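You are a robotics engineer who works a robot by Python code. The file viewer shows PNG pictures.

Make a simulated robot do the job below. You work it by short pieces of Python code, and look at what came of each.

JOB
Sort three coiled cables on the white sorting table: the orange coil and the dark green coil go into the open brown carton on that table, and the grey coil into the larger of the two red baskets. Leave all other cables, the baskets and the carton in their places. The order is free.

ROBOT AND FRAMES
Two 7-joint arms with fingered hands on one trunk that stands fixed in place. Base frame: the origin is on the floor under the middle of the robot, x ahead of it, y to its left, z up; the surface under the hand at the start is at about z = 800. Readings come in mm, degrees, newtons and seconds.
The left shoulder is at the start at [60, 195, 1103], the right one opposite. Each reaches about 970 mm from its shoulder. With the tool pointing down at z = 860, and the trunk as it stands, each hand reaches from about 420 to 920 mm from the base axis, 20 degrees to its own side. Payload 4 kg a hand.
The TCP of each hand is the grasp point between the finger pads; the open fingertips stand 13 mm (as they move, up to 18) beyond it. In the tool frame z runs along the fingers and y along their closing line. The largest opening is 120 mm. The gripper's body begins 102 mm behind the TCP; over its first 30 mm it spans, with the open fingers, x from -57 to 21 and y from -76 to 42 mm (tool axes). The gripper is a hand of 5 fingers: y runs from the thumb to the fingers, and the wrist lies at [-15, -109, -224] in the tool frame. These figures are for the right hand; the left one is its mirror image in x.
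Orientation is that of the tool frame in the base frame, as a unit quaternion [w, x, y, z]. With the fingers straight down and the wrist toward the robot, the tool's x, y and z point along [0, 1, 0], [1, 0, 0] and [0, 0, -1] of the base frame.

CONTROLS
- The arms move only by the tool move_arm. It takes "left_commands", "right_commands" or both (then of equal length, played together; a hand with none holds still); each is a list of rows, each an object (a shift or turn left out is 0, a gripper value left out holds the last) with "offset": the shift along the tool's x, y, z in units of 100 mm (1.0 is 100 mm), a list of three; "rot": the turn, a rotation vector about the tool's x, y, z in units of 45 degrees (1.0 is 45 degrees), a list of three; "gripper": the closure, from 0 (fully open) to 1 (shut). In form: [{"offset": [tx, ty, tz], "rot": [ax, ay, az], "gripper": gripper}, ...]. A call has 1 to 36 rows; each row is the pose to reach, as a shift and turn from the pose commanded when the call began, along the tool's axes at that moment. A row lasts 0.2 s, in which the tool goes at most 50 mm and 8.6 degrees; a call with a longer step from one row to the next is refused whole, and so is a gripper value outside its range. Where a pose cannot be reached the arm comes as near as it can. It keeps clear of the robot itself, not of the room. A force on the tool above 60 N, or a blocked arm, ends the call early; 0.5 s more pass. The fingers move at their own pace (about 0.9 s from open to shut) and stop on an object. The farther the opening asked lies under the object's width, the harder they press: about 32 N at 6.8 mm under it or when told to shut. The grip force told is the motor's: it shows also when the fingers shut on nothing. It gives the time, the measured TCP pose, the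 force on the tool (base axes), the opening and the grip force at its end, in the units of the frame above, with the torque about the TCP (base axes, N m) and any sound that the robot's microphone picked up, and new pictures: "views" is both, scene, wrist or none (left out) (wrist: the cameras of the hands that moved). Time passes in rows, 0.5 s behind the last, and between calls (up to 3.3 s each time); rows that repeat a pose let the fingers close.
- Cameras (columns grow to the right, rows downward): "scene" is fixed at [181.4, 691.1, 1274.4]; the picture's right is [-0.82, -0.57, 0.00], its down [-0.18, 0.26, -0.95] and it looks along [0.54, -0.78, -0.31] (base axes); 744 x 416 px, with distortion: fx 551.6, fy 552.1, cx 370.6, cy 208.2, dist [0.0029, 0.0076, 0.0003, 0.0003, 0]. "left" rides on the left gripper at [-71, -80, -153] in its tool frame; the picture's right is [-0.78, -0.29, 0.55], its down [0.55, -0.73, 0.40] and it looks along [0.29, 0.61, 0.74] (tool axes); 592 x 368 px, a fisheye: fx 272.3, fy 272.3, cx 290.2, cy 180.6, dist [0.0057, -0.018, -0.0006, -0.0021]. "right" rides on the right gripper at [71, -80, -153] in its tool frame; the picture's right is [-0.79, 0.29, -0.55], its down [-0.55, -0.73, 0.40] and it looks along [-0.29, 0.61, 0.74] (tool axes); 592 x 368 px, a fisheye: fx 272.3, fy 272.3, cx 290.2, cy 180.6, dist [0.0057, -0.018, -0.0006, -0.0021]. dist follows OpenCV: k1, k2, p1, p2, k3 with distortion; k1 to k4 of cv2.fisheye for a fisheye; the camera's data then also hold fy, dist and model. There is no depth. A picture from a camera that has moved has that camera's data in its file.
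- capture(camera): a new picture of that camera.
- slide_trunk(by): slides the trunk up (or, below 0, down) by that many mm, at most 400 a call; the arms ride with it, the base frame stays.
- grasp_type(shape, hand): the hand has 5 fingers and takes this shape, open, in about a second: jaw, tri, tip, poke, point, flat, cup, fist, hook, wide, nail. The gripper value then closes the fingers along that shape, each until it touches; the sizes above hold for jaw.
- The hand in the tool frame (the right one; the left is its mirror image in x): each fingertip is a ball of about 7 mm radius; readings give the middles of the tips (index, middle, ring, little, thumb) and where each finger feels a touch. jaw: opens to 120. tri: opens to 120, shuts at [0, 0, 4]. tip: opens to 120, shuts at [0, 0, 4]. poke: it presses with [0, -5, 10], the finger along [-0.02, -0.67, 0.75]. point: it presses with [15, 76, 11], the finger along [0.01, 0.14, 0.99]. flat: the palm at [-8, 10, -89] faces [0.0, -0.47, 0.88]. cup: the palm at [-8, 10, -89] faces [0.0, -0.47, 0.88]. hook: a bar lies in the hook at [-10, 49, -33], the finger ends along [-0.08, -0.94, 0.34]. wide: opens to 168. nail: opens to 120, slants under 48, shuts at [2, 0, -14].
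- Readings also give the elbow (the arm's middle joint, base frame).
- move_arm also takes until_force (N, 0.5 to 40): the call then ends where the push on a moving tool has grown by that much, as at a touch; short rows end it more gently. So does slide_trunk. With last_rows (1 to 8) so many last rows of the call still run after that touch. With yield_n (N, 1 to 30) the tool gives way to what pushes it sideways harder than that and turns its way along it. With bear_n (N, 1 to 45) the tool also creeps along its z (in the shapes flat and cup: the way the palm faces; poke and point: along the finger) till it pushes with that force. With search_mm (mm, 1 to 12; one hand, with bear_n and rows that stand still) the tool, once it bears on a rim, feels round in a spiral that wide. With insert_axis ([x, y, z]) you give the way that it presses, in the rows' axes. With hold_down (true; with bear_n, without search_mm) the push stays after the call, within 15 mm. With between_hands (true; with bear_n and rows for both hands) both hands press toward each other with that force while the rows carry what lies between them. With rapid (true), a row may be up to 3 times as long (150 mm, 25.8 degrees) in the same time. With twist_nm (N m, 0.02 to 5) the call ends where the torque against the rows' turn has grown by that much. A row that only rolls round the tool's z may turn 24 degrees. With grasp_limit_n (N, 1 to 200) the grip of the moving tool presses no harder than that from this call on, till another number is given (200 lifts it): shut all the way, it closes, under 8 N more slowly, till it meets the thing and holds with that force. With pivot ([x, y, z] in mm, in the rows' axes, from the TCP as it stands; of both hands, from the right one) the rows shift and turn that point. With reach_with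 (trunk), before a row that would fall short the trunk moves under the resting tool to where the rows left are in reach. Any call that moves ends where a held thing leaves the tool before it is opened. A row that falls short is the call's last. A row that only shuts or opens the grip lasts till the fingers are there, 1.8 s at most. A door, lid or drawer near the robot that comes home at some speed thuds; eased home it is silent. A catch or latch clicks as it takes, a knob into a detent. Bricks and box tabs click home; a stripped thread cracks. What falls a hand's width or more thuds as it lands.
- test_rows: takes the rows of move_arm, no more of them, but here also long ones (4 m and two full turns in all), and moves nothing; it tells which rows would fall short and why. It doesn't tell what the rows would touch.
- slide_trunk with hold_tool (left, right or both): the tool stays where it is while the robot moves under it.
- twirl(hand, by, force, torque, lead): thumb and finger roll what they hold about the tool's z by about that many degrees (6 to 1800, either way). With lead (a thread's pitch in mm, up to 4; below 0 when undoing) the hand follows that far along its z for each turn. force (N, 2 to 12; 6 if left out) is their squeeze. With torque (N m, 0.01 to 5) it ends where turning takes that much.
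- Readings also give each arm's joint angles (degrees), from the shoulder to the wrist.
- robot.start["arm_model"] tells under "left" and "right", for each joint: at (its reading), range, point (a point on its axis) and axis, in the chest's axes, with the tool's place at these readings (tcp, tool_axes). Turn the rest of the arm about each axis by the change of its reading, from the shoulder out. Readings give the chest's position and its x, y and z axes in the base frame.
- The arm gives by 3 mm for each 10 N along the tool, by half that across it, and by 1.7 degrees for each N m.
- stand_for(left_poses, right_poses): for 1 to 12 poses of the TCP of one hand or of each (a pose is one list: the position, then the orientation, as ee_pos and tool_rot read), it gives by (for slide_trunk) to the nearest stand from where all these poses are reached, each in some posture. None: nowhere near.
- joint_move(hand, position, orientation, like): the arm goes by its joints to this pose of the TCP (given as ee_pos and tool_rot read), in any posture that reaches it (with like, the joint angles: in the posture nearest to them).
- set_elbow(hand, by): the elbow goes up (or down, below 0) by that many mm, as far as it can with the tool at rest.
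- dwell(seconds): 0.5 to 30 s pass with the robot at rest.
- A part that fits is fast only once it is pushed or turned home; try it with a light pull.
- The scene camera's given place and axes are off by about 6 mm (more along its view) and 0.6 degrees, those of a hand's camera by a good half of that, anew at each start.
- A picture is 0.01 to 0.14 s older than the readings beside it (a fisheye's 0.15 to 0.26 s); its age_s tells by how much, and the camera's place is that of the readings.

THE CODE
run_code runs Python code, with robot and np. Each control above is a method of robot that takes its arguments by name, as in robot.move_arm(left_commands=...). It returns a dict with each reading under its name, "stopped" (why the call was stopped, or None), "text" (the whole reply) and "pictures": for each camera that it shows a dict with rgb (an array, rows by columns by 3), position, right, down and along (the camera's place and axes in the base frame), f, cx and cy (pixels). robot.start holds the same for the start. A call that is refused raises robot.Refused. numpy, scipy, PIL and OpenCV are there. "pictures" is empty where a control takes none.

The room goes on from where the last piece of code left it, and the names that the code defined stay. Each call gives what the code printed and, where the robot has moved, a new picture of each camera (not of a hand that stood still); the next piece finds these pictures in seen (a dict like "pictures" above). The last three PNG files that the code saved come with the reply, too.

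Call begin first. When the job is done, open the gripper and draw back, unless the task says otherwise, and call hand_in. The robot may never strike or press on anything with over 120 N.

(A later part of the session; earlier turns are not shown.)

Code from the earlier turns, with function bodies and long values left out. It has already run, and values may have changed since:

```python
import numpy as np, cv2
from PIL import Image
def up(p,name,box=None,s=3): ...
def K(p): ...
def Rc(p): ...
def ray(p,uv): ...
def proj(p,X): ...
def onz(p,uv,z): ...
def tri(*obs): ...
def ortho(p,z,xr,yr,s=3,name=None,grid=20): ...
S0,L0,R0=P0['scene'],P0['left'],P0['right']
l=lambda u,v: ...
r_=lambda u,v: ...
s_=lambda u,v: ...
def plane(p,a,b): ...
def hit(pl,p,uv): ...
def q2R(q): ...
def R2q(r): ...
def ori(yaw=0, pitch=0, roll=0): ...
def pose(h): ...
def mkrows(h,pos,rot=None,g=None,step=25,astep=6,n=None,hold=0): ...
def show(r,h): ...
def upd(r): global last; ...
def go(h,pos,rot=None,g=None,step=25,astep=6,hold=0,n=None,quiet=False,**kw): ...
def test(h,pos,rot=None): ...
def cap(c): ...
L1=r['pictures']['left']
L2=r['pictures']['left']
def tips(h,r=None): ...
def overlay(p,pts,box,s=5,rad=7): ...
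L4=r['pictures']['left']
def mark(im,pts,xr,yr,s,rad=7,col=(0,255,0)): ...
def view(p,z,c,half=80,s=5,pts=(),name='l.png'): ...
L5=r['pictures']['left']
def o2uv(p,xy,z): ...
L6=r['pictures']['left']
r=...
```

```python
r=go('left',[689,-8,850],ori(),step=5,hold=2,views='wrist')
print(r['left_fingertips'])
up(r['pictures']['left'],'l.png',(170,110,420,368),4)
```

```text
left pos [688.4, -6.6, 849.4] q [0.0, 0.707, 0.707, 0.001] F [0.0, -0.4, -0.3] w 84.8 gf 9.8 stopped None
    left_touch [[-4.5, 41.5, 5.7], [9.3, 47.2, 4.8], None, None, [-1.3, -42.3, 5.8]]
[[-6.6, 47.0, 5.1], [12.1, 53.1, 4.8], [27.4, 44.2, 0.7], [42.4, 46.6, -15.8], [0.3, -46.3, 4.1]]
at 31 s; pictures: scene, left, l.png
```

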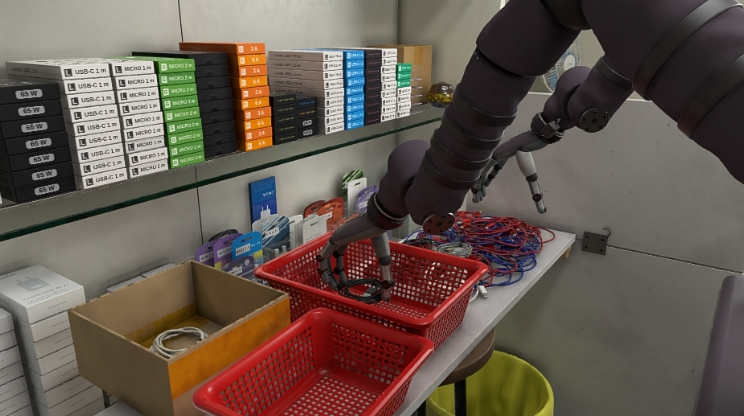

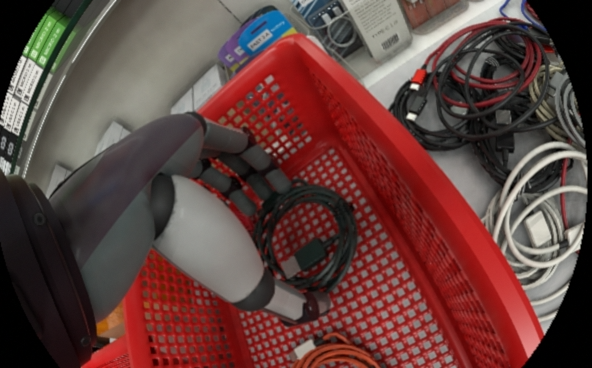

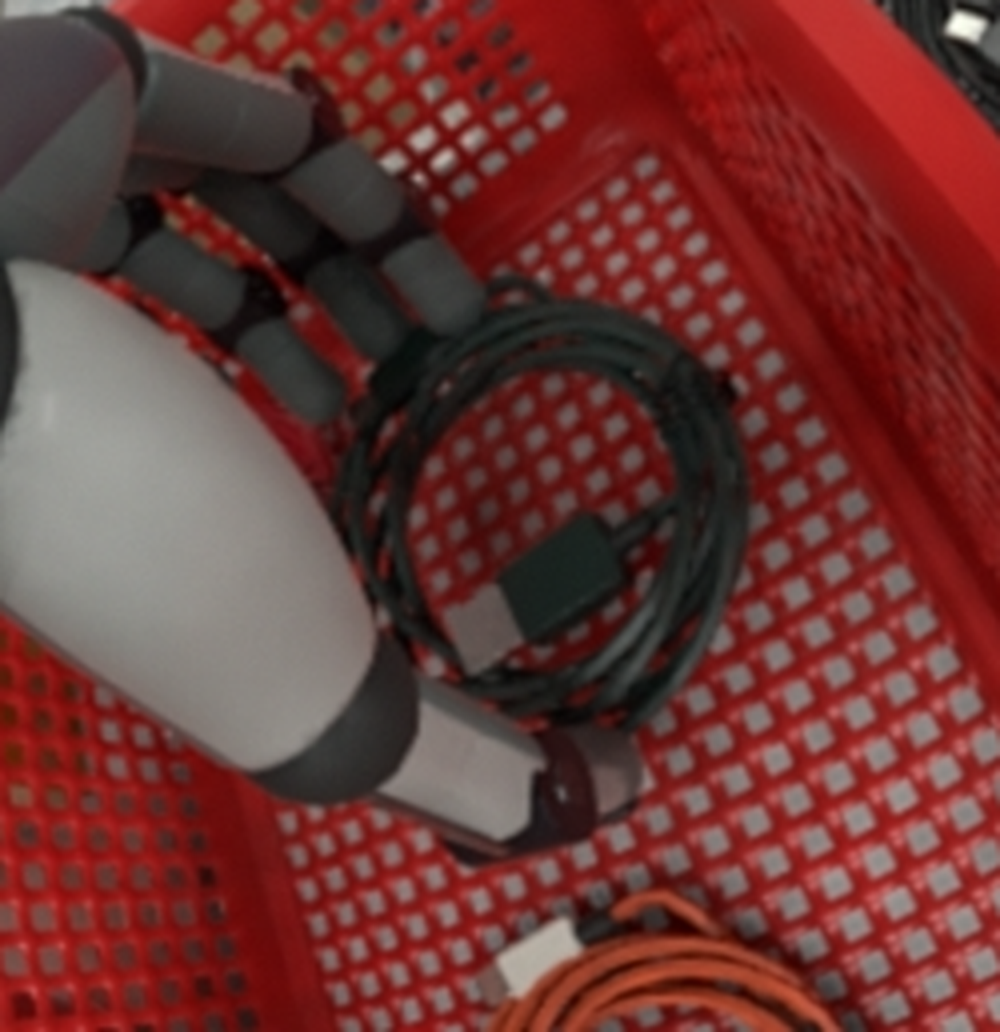

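```python
r=go('left',[689,-7,960],ori(),step=15)
test('left',[770,222,960],ori()); test('left',[770,222,825],ori())
r=go('left',[768,222,960],ori(),step=18,hold=1,views='wrist'); L7=r['pictures']['left']
print(r['left_joint angles'],r['left_elbow'])
a=view(L7,812,(790,250),120,3.5,tips('left'),None); b=view(L7,906,(790,250),120,3.5,tips('left'),None)
Image.fromarray(np.hstack([a,b])).save('l.png')
```

```text
left pos [688.1, -4.7, 961.0] q [0.0, 0.707, 0.707, 0.001] F [0.0, 0.3, -0.6] w 84.7 gf 10.1 stopped None
    left_touch [[-4.4, 40.7, 5.2], [10.5, 46.1, 4.5], None, None, [-0.3, -41.5, 6.5]]
every row is in reach
left fingertips at the last pose, as now bent (base frame): [[815.0, 215.0, 953.0], [820.0, 232.0, 952.0], [813.0, 248.0, 957.0], [816.0, 264.0, 973.0], [722.0, 221.0, 953.0]]
every row is in reach
left fingertips at the last pose, as now bent (base frame): [[815.0, 214.0, 818.0], [820.0, 231.0, 817.0], [813.0, 247.0, 822.0], [816.0, 263.0, 838.0], [722.0, 220.0, 818.0]]
left pos [766.9, 222.2, 955.4] q [0.0, 0.707, 0.707, 0.001] F [0.7, -0.2, -0.9] w 85.1 gf 9.9 stopped None
    left_touch [[-4.8, 40.8, 5.4], [9.7, 47.6, 5.0], None, None, [0.1, -41.3, 7.2]]
[-1.5, 41.5, 1.0, 87.6, -56.4, 21.5, 43.5] [322.8, 269.2, 1329.3]
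at 37 s; pictures: scene, left, l.png
```

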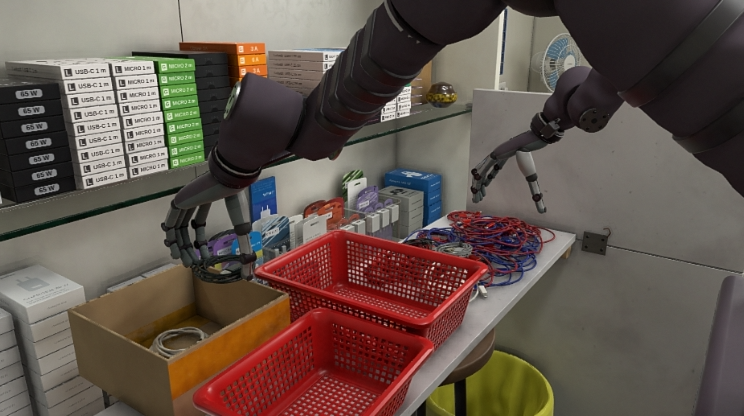

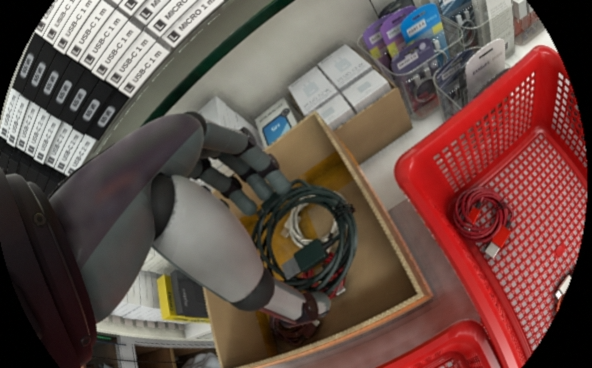

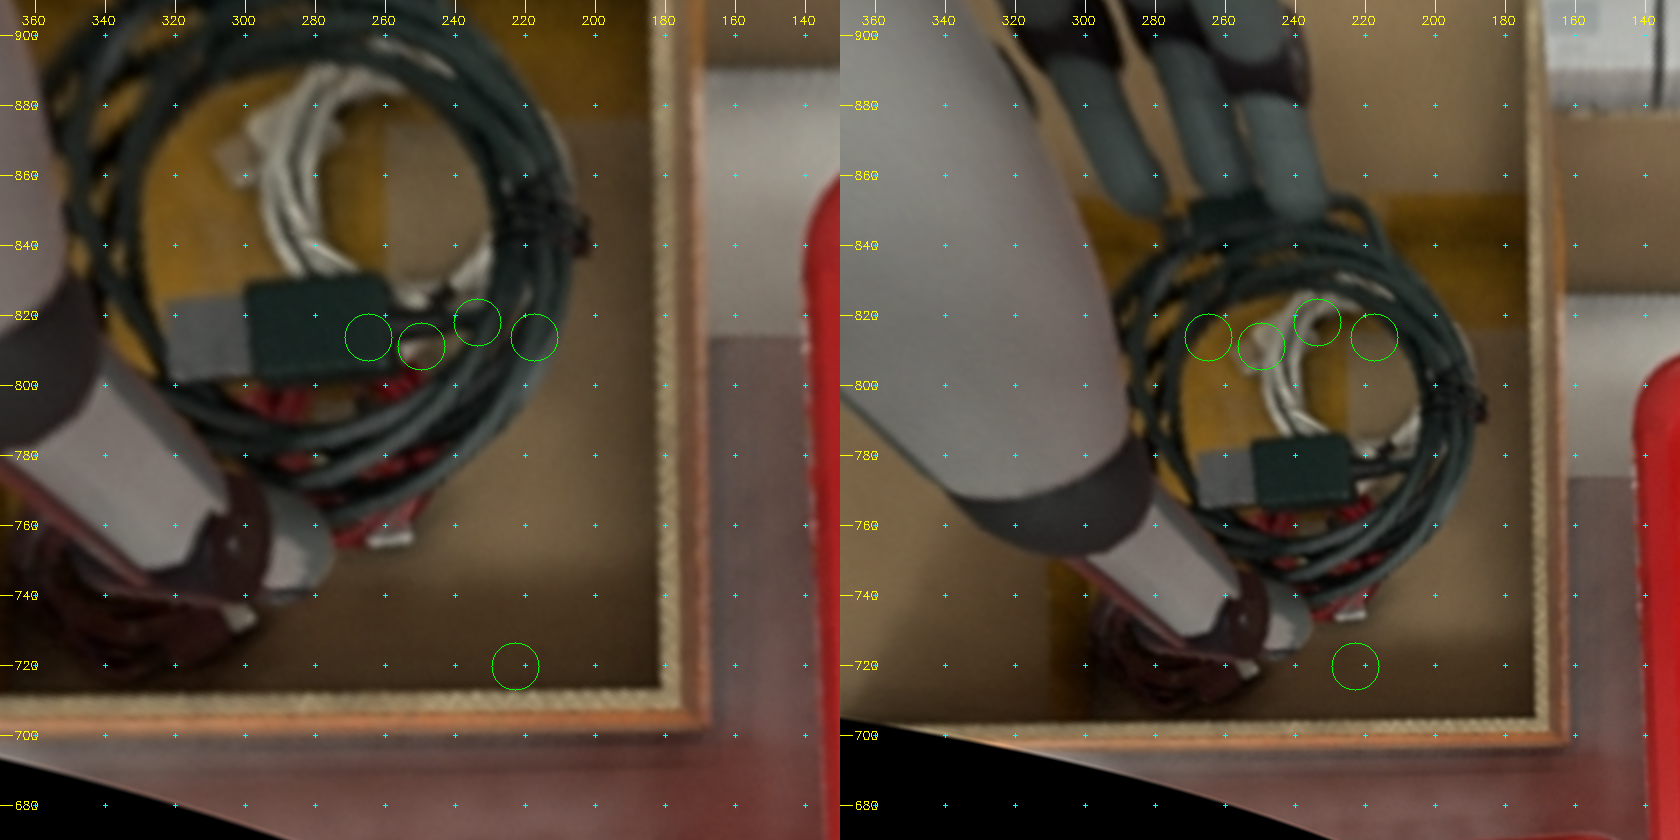

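```python
r=go('left',[774,224,945],ori(),step=10)
r=go('left',[774,224,850],ori(),step=10,until_force=3,views='wrist'); L8=r['pictures']['left']
print(tips('left').round(1))
up(L8,'l.png',(150,90,450,368),4)
```

```text
left pos [774.2, 224.1, 946.9] q [0.0, 0.706, 0.708, -0.004] F [0.9, 0.3, -0.5] w 85.1 gf 10.0 stopped None
    left_touch [[-4.5, 41.0, 5.1], [10.4, 46.9, 5.7], None, None, [0.3, -42.2, 6.7]]
left pos [772.8, 223.3, 851.8] q [0.001, 0.706, 0.708, 0.0] F [-0.4, 0.2, -0.5] w 85.4 gf 9.8 stopped None
    left_touch [[-4.9, 40.8, 5.4], [9.8, 46.2, 4.7], None, None, [-0.2, -42.2, 6.8]]
[[819.4 218.4 846.4]
 [823.7 234.7 847.4]
 [816.9 250.8 851.1]
 [819.3 265.9 867.6]
 [725.6 223.8 846.9]]
at 42 s; pictures: scene, left, l.png
```

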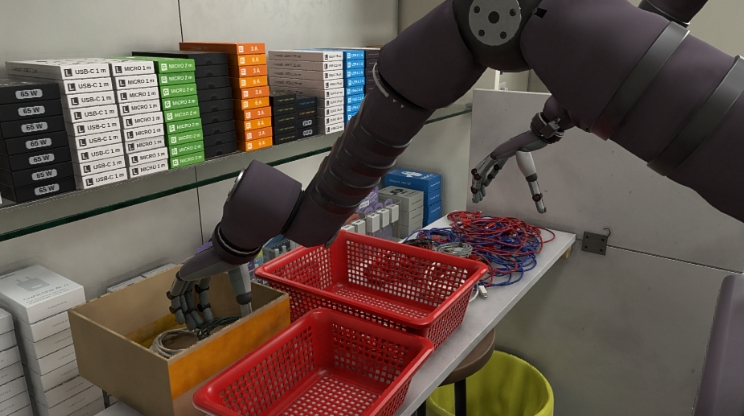

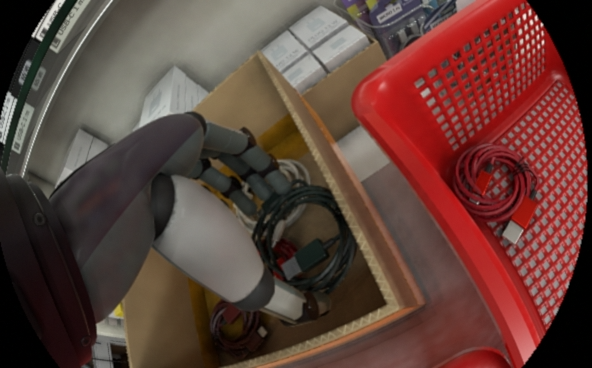

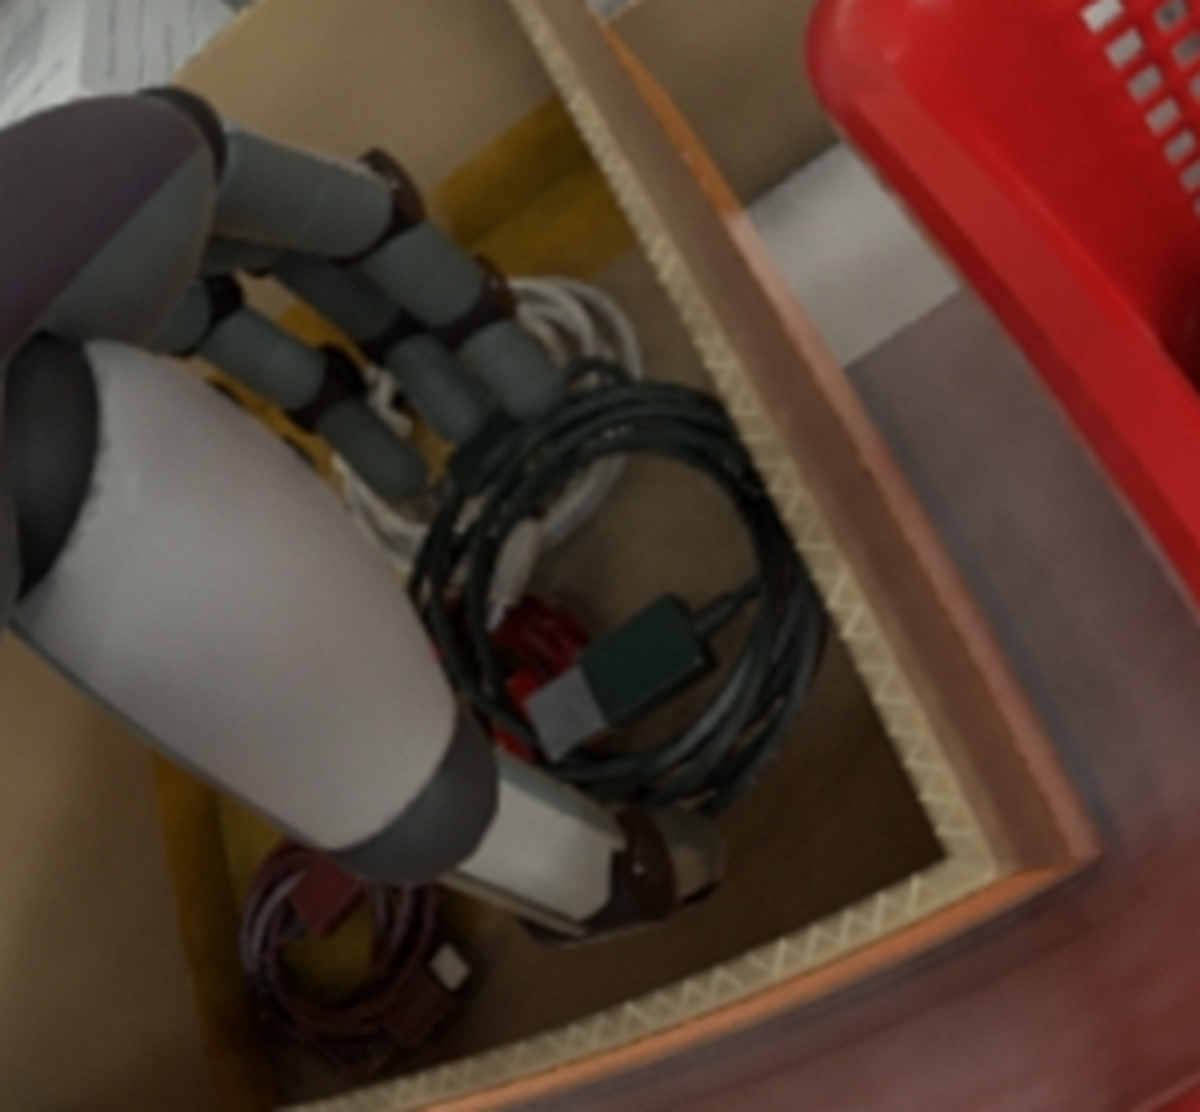

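```python
r=go('left',[771,223,829],ori(),step=2,until_force=1.5,views='wrist'); L9=r['pictures']['left']
print(tips('left').round(1))
up(L9,'l.png',(150,90,450,368),4)
```

```text
left pos [772.3, 222.1, 835.3] q [0.001, 0.706, 0.708, 0.001] F [-1.2, -0.4, 0.0] w 85.2 gf 9.9 stopped stopped in row 10 (left hand): the force on the tool changed by as much as was asked; the commanded pose now lies on the row's line, as far along as the tool got
    left_touch [[-5.3, 41.3, 6.0], [10.0, 46.2, 5.8], [27.2, 41.7, 4.9], None, [-0.1, -42.0, 6.7]]
[[818.6 216.4 830.4]
 [823.2 233.5 830.9]
 [816.4 249.6 834.7]
 [818.7 264.6 851.2]
 [725.1 222.6 830.4]]
at 45 s; pictures: scene, left, l.png
```

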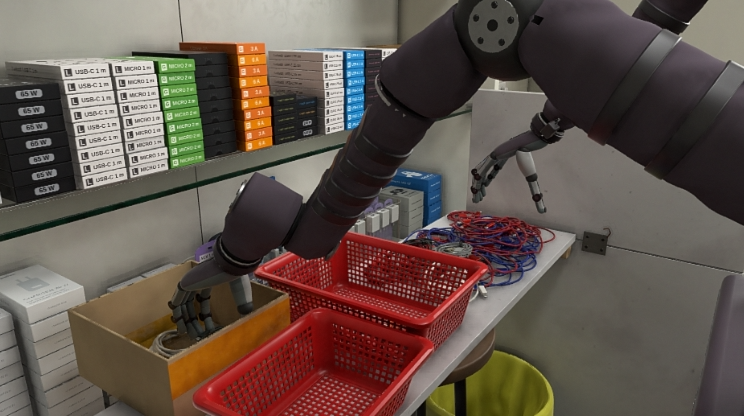

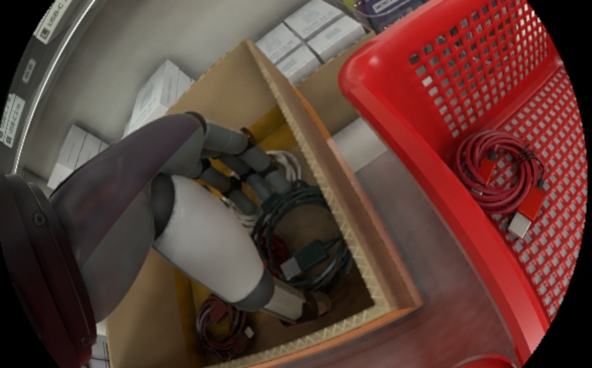

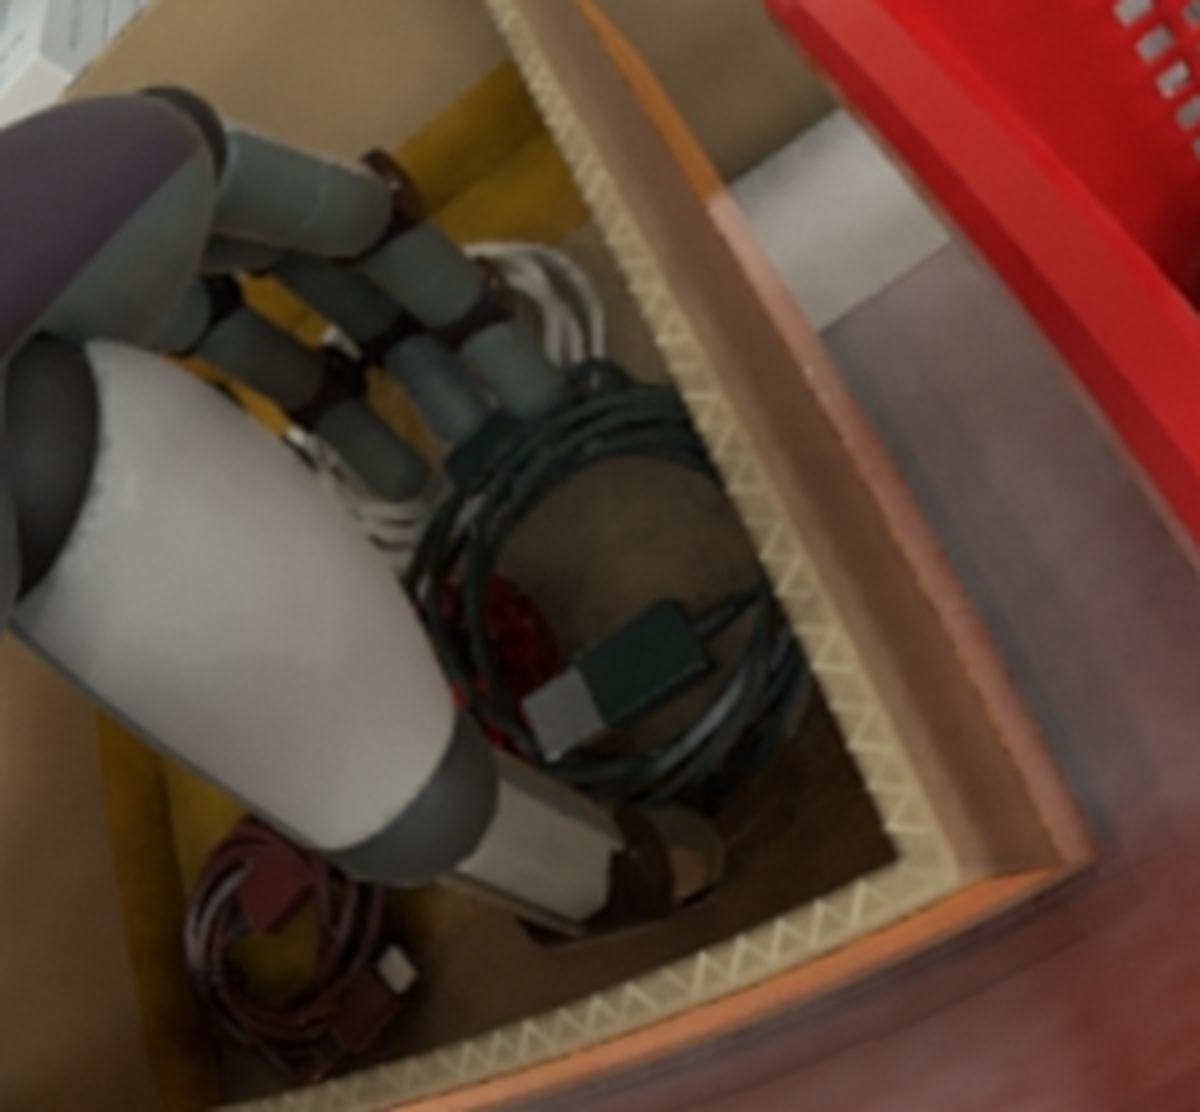

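```python
r=upd(robot.move_arm(left_commands=[{'gripper':g} for g in (0.28,0.24,0.2,0.17,0.17,0.17)],views='wrist')); show(r,'left')
print(r['left_fingertips'])
up(r['pictures']['left'],'l.png',(150,90,450,368),3)
```

```text
left pos [772.2, 222.1, 835.1] q [0.001, 0.706, 0.708, 0.0] F [-0.4, 0.4, 0.4] w 100.0 gf 0.2 stopped None
[[-6.2, 56.0, 4.6], [11.4, 57.2, 5.1], [27.3, 57.1, 0.0], [42.9, 60.4, -16.3], [0.2, -57.6, 5.0]]
at 47 s; pictures: scene, left, l.png
```

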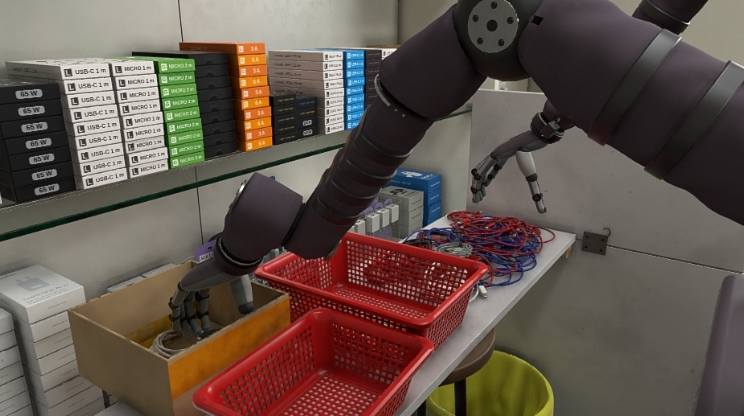

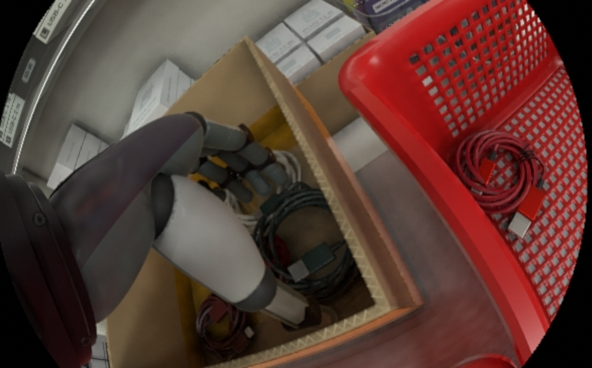

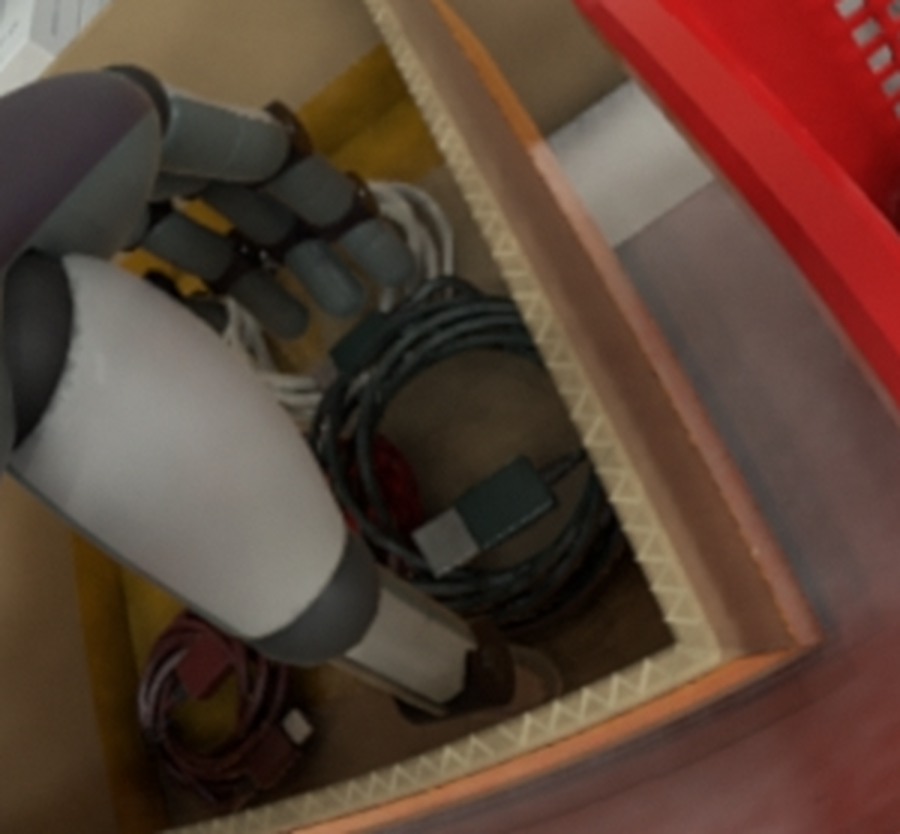

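```python
r=go('left',[774,223,935],ori(),step=12)
r=go('left',[725,320,975],ori(),step=20,views='wrist',hold=1); L10=r['pictures']['left']
ortho(L10,812,(660,940),(130,410),3,'l.png',20)
for yaw in (-30,-15,0,20):
    print(yaw); test('left',[584,22,817],ori(yaw))
```

```text
left pos [774.5, 221.3, 934.7] q [0.001, 0.706, 0.708, 0.0] F [-0.2, -0.2, -0.2] w 100.2 gf 0.0 stopped None
left pos [723.0, 319.6, 977.5] q [-0.001, 0.71, 0.704, 0.001] F [0.4, 0.1, 0.3] w 100.2 gf 0.0 stopped None
-30
every row is in reach
left fingertips at the last pose, as now bent (base frame): [[633.0, -9.0, 810.0], [642.0, 5.0, 810.0], [650.0, 19.0, 815.0], [661.0, 31.0, 831.0], [537.0, 53.0, 811.0]]
-15
every row is in reach
left fingertips at the last pose, as now bent (base frame): [[640.0, 4.0, 810.0], [645.0, 20.0, 810.0], [649.0, 35.0, 815.0], [656.0, 50.0, 831.0], [531.0, 39.0, 811.0]]
0
every row is in reach
left fingertips at the last pose, as now bent (base frame): [[643.0, 18.0, 810.0], [644.0, 35.0, 810.0], [644.0, 51.0, 815.0], [647.0, 67.0, 831.0], [529.0, 24.0, 811.0]]
20
every row is in reach
left fingertips at the last pose, as now bent (base frame): [[642.0, 38.0, 810.0], [637.0, 54.0, 810.0], [632.0, 69.0, 815.0], [629.0, 85.0, 831.0], [533.0, 4.0, 811.0]]
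at 51 s; pictures: scene, left, l.png
```

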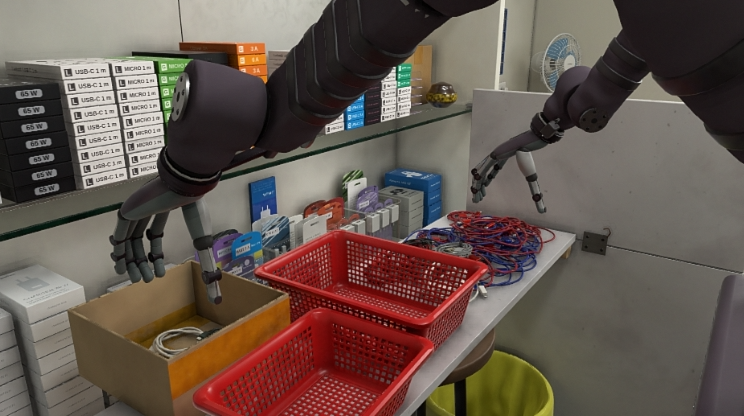

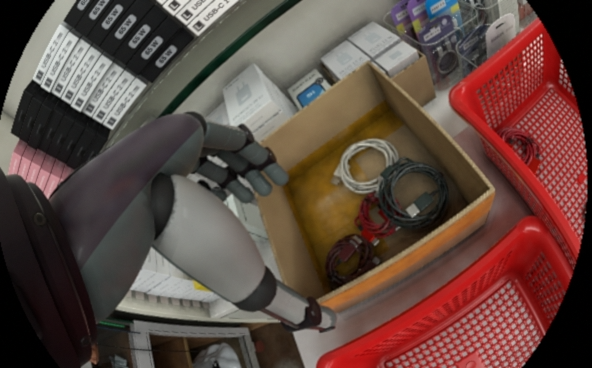

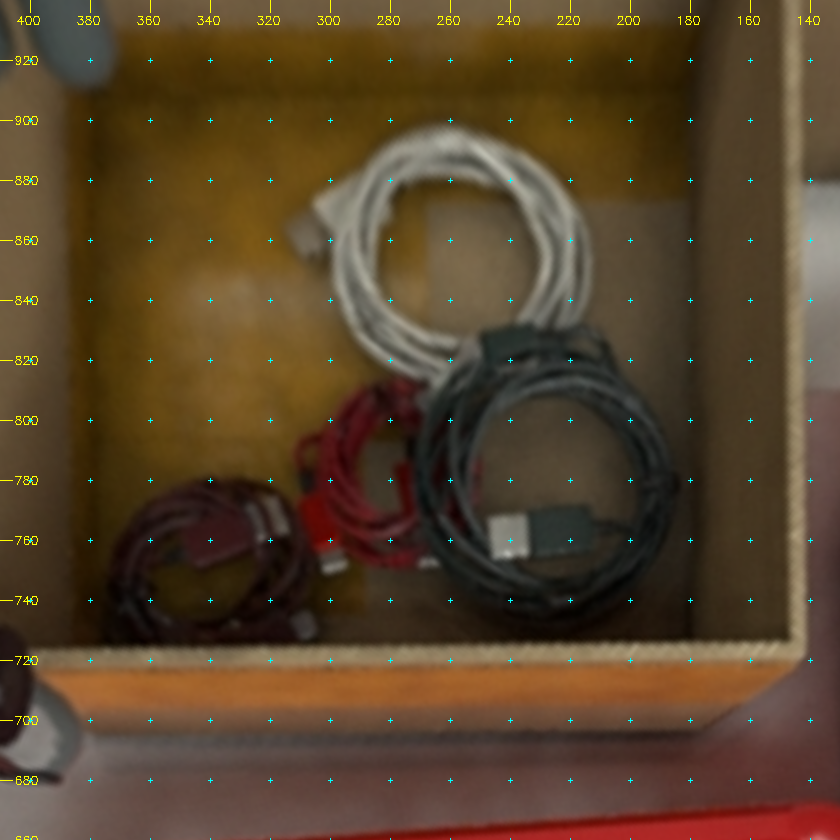

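```python
r=go('left',[590,20,975],ori(-22),g=0.22,step=25)
r=go('left',[586,20,900],ori(-22),step=12,hold=3,views='wrist'); L11=r['pictures']['left']
print(r['left_joint angles'],r['left_elbow']); print(tips('left').round(1))
L11=cap('left')
view(L11,810,(584,22),90,5,tips('left'))
```

```text
left pos [593.7, 19.5, 973.6] q [-0.004, 0.827, 0.562, 0.001] F [-0.1, 0.3, 0.1] w 93.6 gf 0.1 stopped None
left pos [585.6, 19.3, 899.6] q [0.002, 0.829, 0.559, -0.001] F [-0.5, -0.7, -0.6] w 93.6 gf 0.1 stopped None
[-4.7, 34.3, 5.7, 123.4, -134.4, 15.8, 112.4] [290.8, 268.5, 1366.2]
[[633.1  -5.5 895.5]
 [639.7   9.7 894.7]
 [645.4  23.8 899.3]
 [654.5  38.  916.1]
 [535.4  39.6 895.1]]
at 56 s; pictures: scene, left, l.png
```

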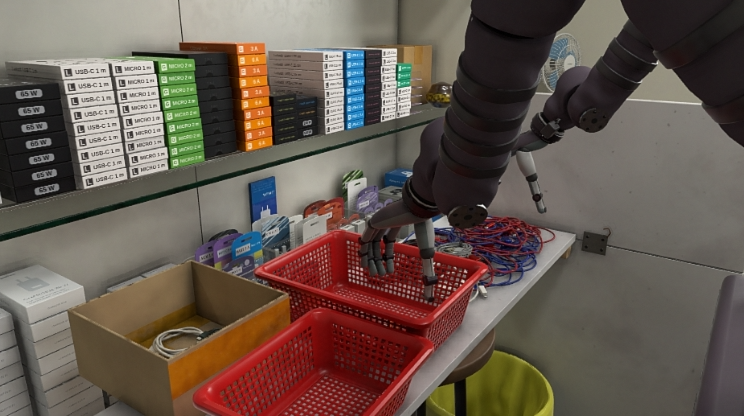

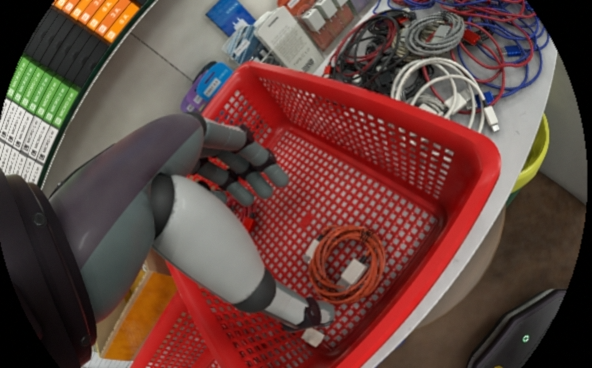

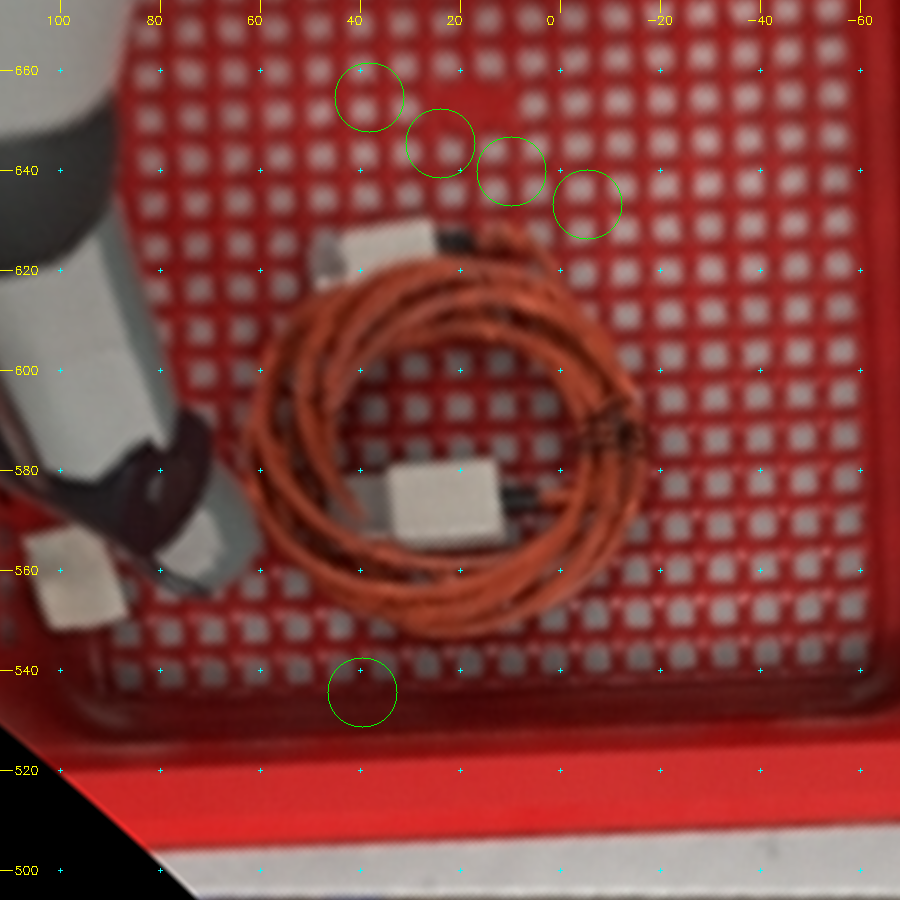

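```python
r=go('left',[585,21,895],ori(-30),g=0.26,step=12,hold=2)
r=go('left',[585,21,840],ori(-30),step=10,hold=2,until_force=3)
print(r['left_joint angles'],r['left_elbow']); print(tips('left').round(1))
L12=cap('left')
view(L12,810,(584,22),90,5,tips('left'))
```

```text
left pos [584.5, 22.6, 893.7] q [0.001, 0.866, 0.5, -0.001] F [0.3, -0.7, -0.5] w 87.6 gf 0.0 stopped None
left pos [587.1, 21.3, 841.4] q [0.001, 0.866, 0.5, -0.001] F [-0.4, -1.1, 0.8] w 87.6 gf 0.0 stopped None
[8.4, 43.7, 14.6, 119.9, -147.7, 17.1, 110.0] [328.9, 299.0, 1310.1]
[[628.6  -9.7 836.7]
 [637.6   5.  836.4]
 [646.7  18.7 841.4]
 [655.4  32.2 855.6]
 [541.4  48.5 837.4]]
at 61 s; pictures: scene, left, l.png
```

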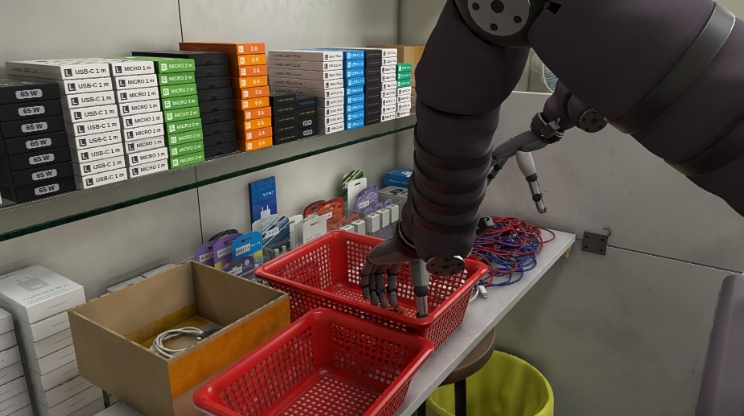

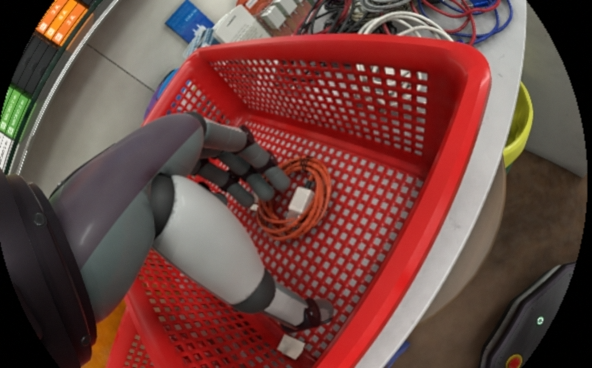

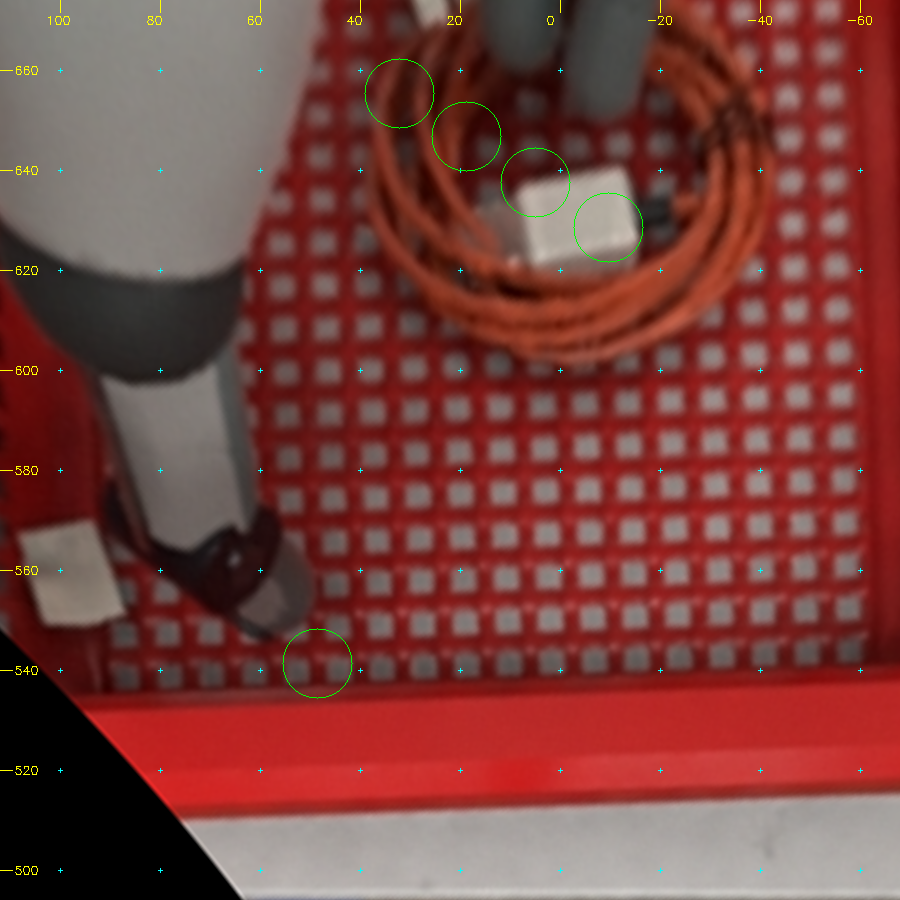

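```python
print(r['text'])
r=go('left',[600,15,900],ori(-15),step=12,hold=2)
A=cap('left'); r=upd(robot.dwell(seconds=2)); print([ (k,r[k]) for k in r if 'sound' in k]); B=cap('left')
Image.fromarray(np.hstack([view(A,810,(640,15),130,3,tips('left'),None),view(B,810,(640,15),130,3,tips('left'),None)])).save('l.png')
S1=cap('scene')
Image.fromarray(np.vstack([np.array(Image.fromarray(p['rgb']).crop((40,160,620,416)).resize((1160,512),Image.LANCZOS)) for p in (S0,S1)])).save('s.png')
```

```text
time_s: 60.5
left_ee_pos: [587.1, 21.3, 841.4]
left_tool_rot: [0.001, 0.866, 0.5, -0.001]
left_ft_force: [-0.4, -1.1, 0.8]
left_mean force: [0.27, 0.09, 0.0]
left_moment: [0.04, 0.0, 0.02]
left_gripper_width: 87.6
left_grip_force: 0.0
left_shape: jaw
left_fingertips: [[-6.1, 51.4, 4.8], [11.1, 51.9, 5.0], [27.5, 52.9, 0.0], [43.5, 53.7, -14.3], [0.7, -53.2, 4.0]]
left_joint angles: [8.4, 43.7, 14.6, 119.9, -147.7, 17.1, 110.0]
left_elbow: [328.9, 299.0, 1310.1]
right_ee_pos: [561.2, -331.0, 939.5]
right_tool_rot: [-0.001, 0.707, 0.707, 0.003]
right_ft_force: [-0.7, 0.4, 0.4]
right_mean force: [-0.13, -0.01, -0.04]
right_moment: [0.01, 0.01, 0.0]
right_gripper_width: 119.9
right_grip_force: 0.0
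right_shape: jaw
right_fingertips: [[5.3, 67.2, 5.6], [-11.0, 67.3, 5.9], [-28.0, 68.0, 0.5], [-42.5, 69.0, -17.9], [0.1, -67.2, 2.2]]
right_joint angles: [-29.0, 20.6, -46.4, 128.7, -51.7, -7.1, 36.8]
right_elbow: [203.0, -259.1, 1420.9]
left joints allow a turn about the tool's z of: [320.0, -190.0]
trunk travel left (down, up): [-527.0, 63.0]
chest position: [2.6, -0.7, 1105.3]
chest axes: [[1.0, 0.0, -0.0021], [0.0, 1.0, 0.0003], [0.0021, -0.0003, 1.0]]
left pos [598.4, 13.6, 900.4] q [0.001, 0.795, 0.607, 0.002] F [-0.9, 0.1, -0.3] w 87.6 gf 0.1 stopped None
[]
at 64 s; pictures: scene, left, l.png, s.png
```

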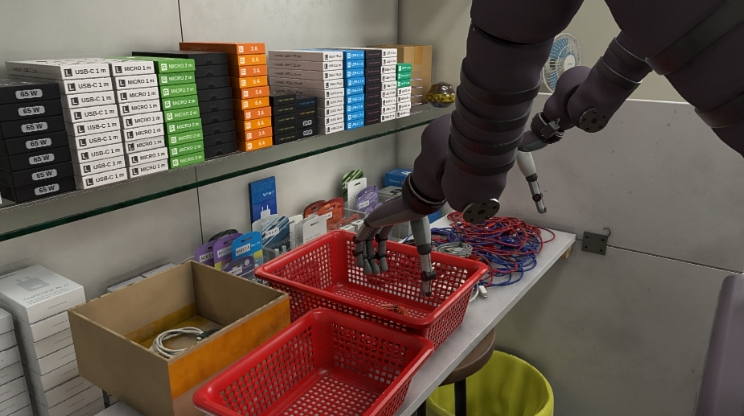

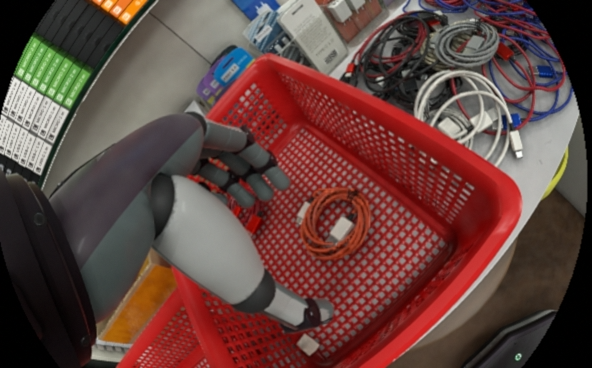

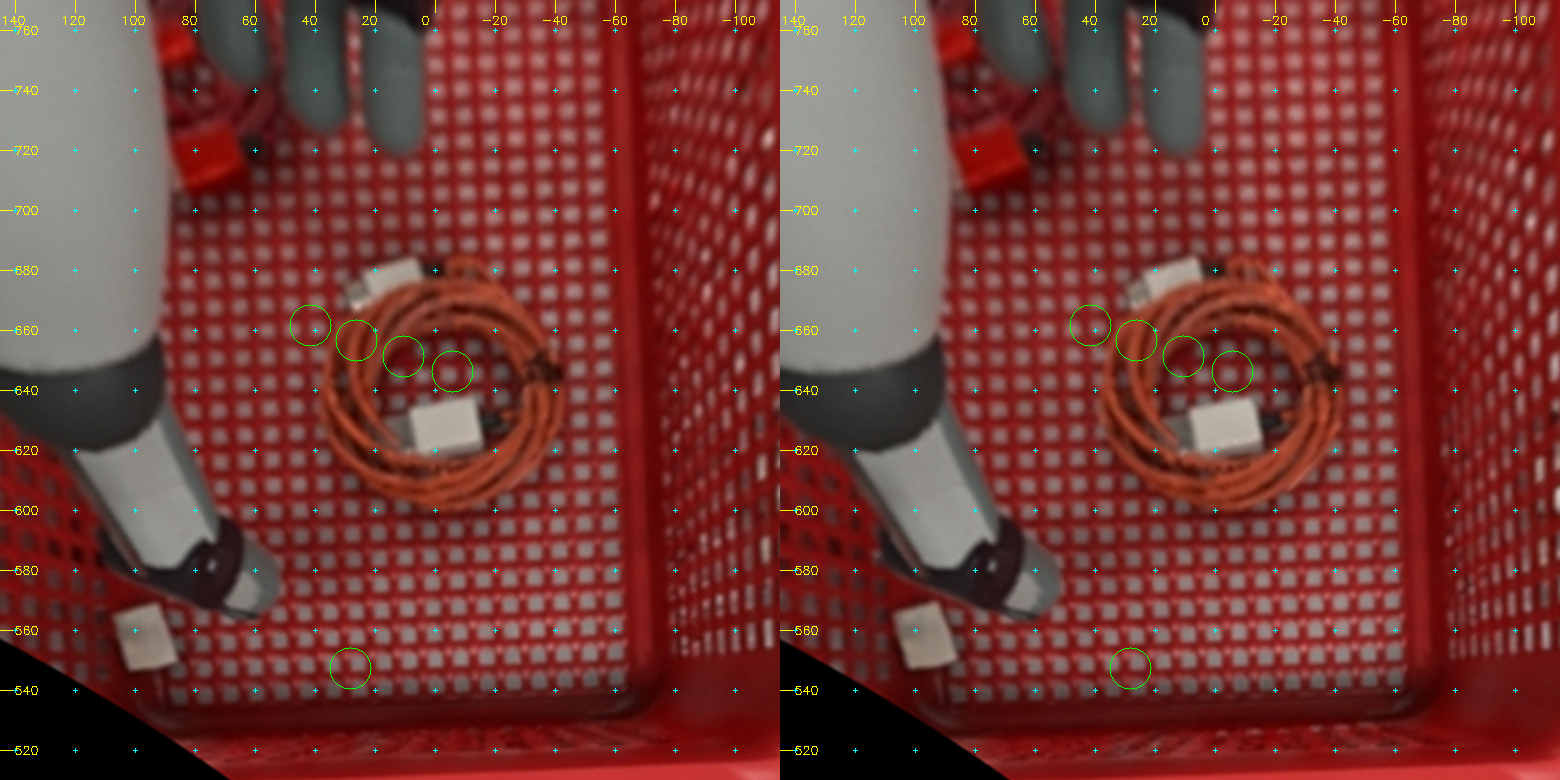

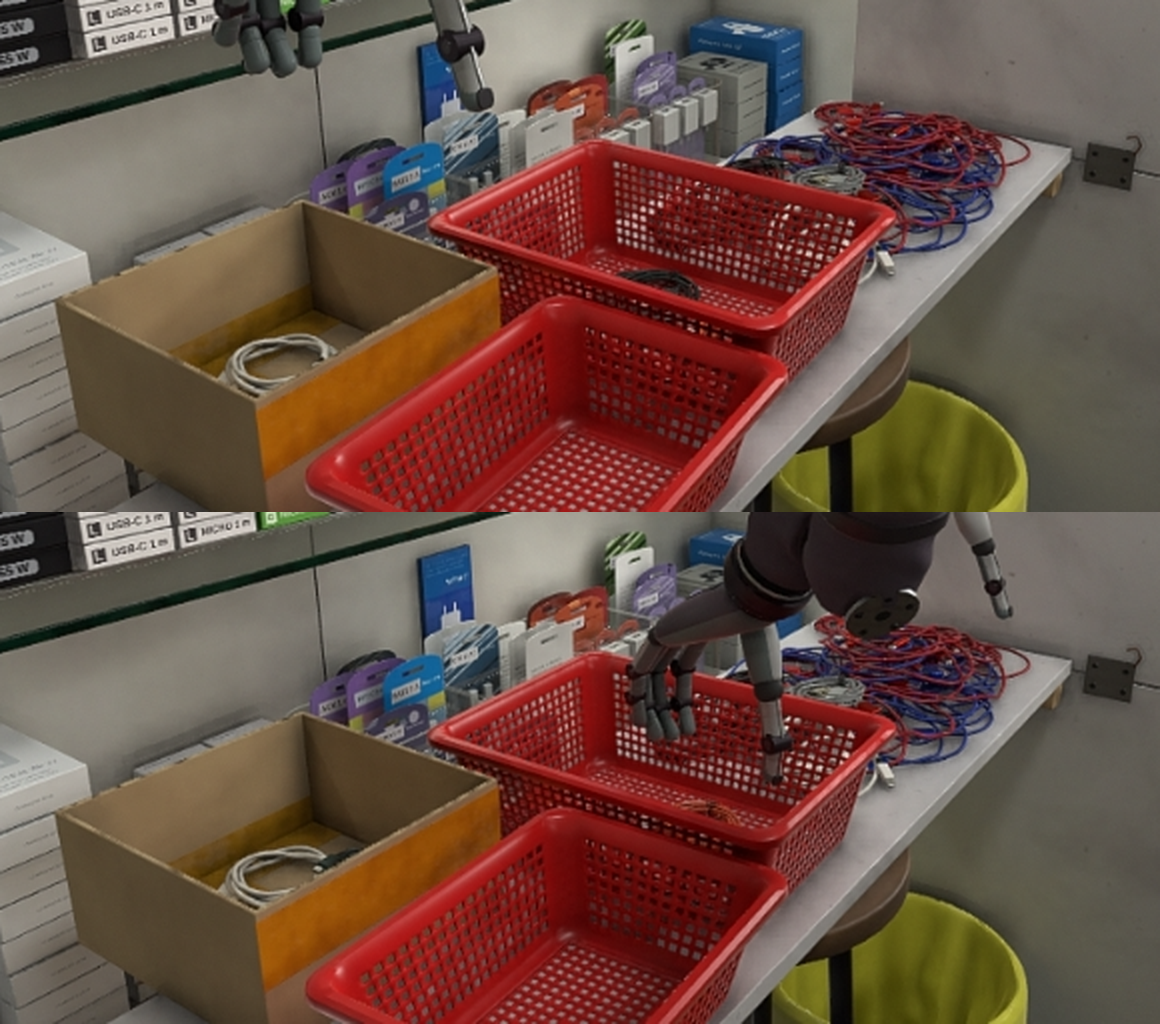

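```python
r=go('left',[639,-4,890],ori(-12),g=0.18,step=12,hold=1)
r=go('left',[639,-4,840],ori(-12),step=10,hold=2,until_force=3)
print(tips('left').round(1))
L13=cap('left')
view(L13,810,(639,-3),90,5,tips('left'))
```

```text
left pos [639.3, -2.9, 889.6] q [-0.003, 0.777, 0.629, 0.001] F [0.0, -0.1, -0.3] w 97.7 gf 0.0 stopped None
left pos [641.8, -5.3, 840.5] q [0.001, 0.778, 0.629, 0.002] F [0.1, -0.6, -0.5] w 97.7 gf 0.1 stopped None
[[695.8 -22.6 835.6]
 [698.8  -6.6 836.2]
 [702.6   9.5 840.7]
 [708.3  24.5 857.1]
 [586.5   7.  836.2]]
at 68 s; pictures: scene, left, l.png
```

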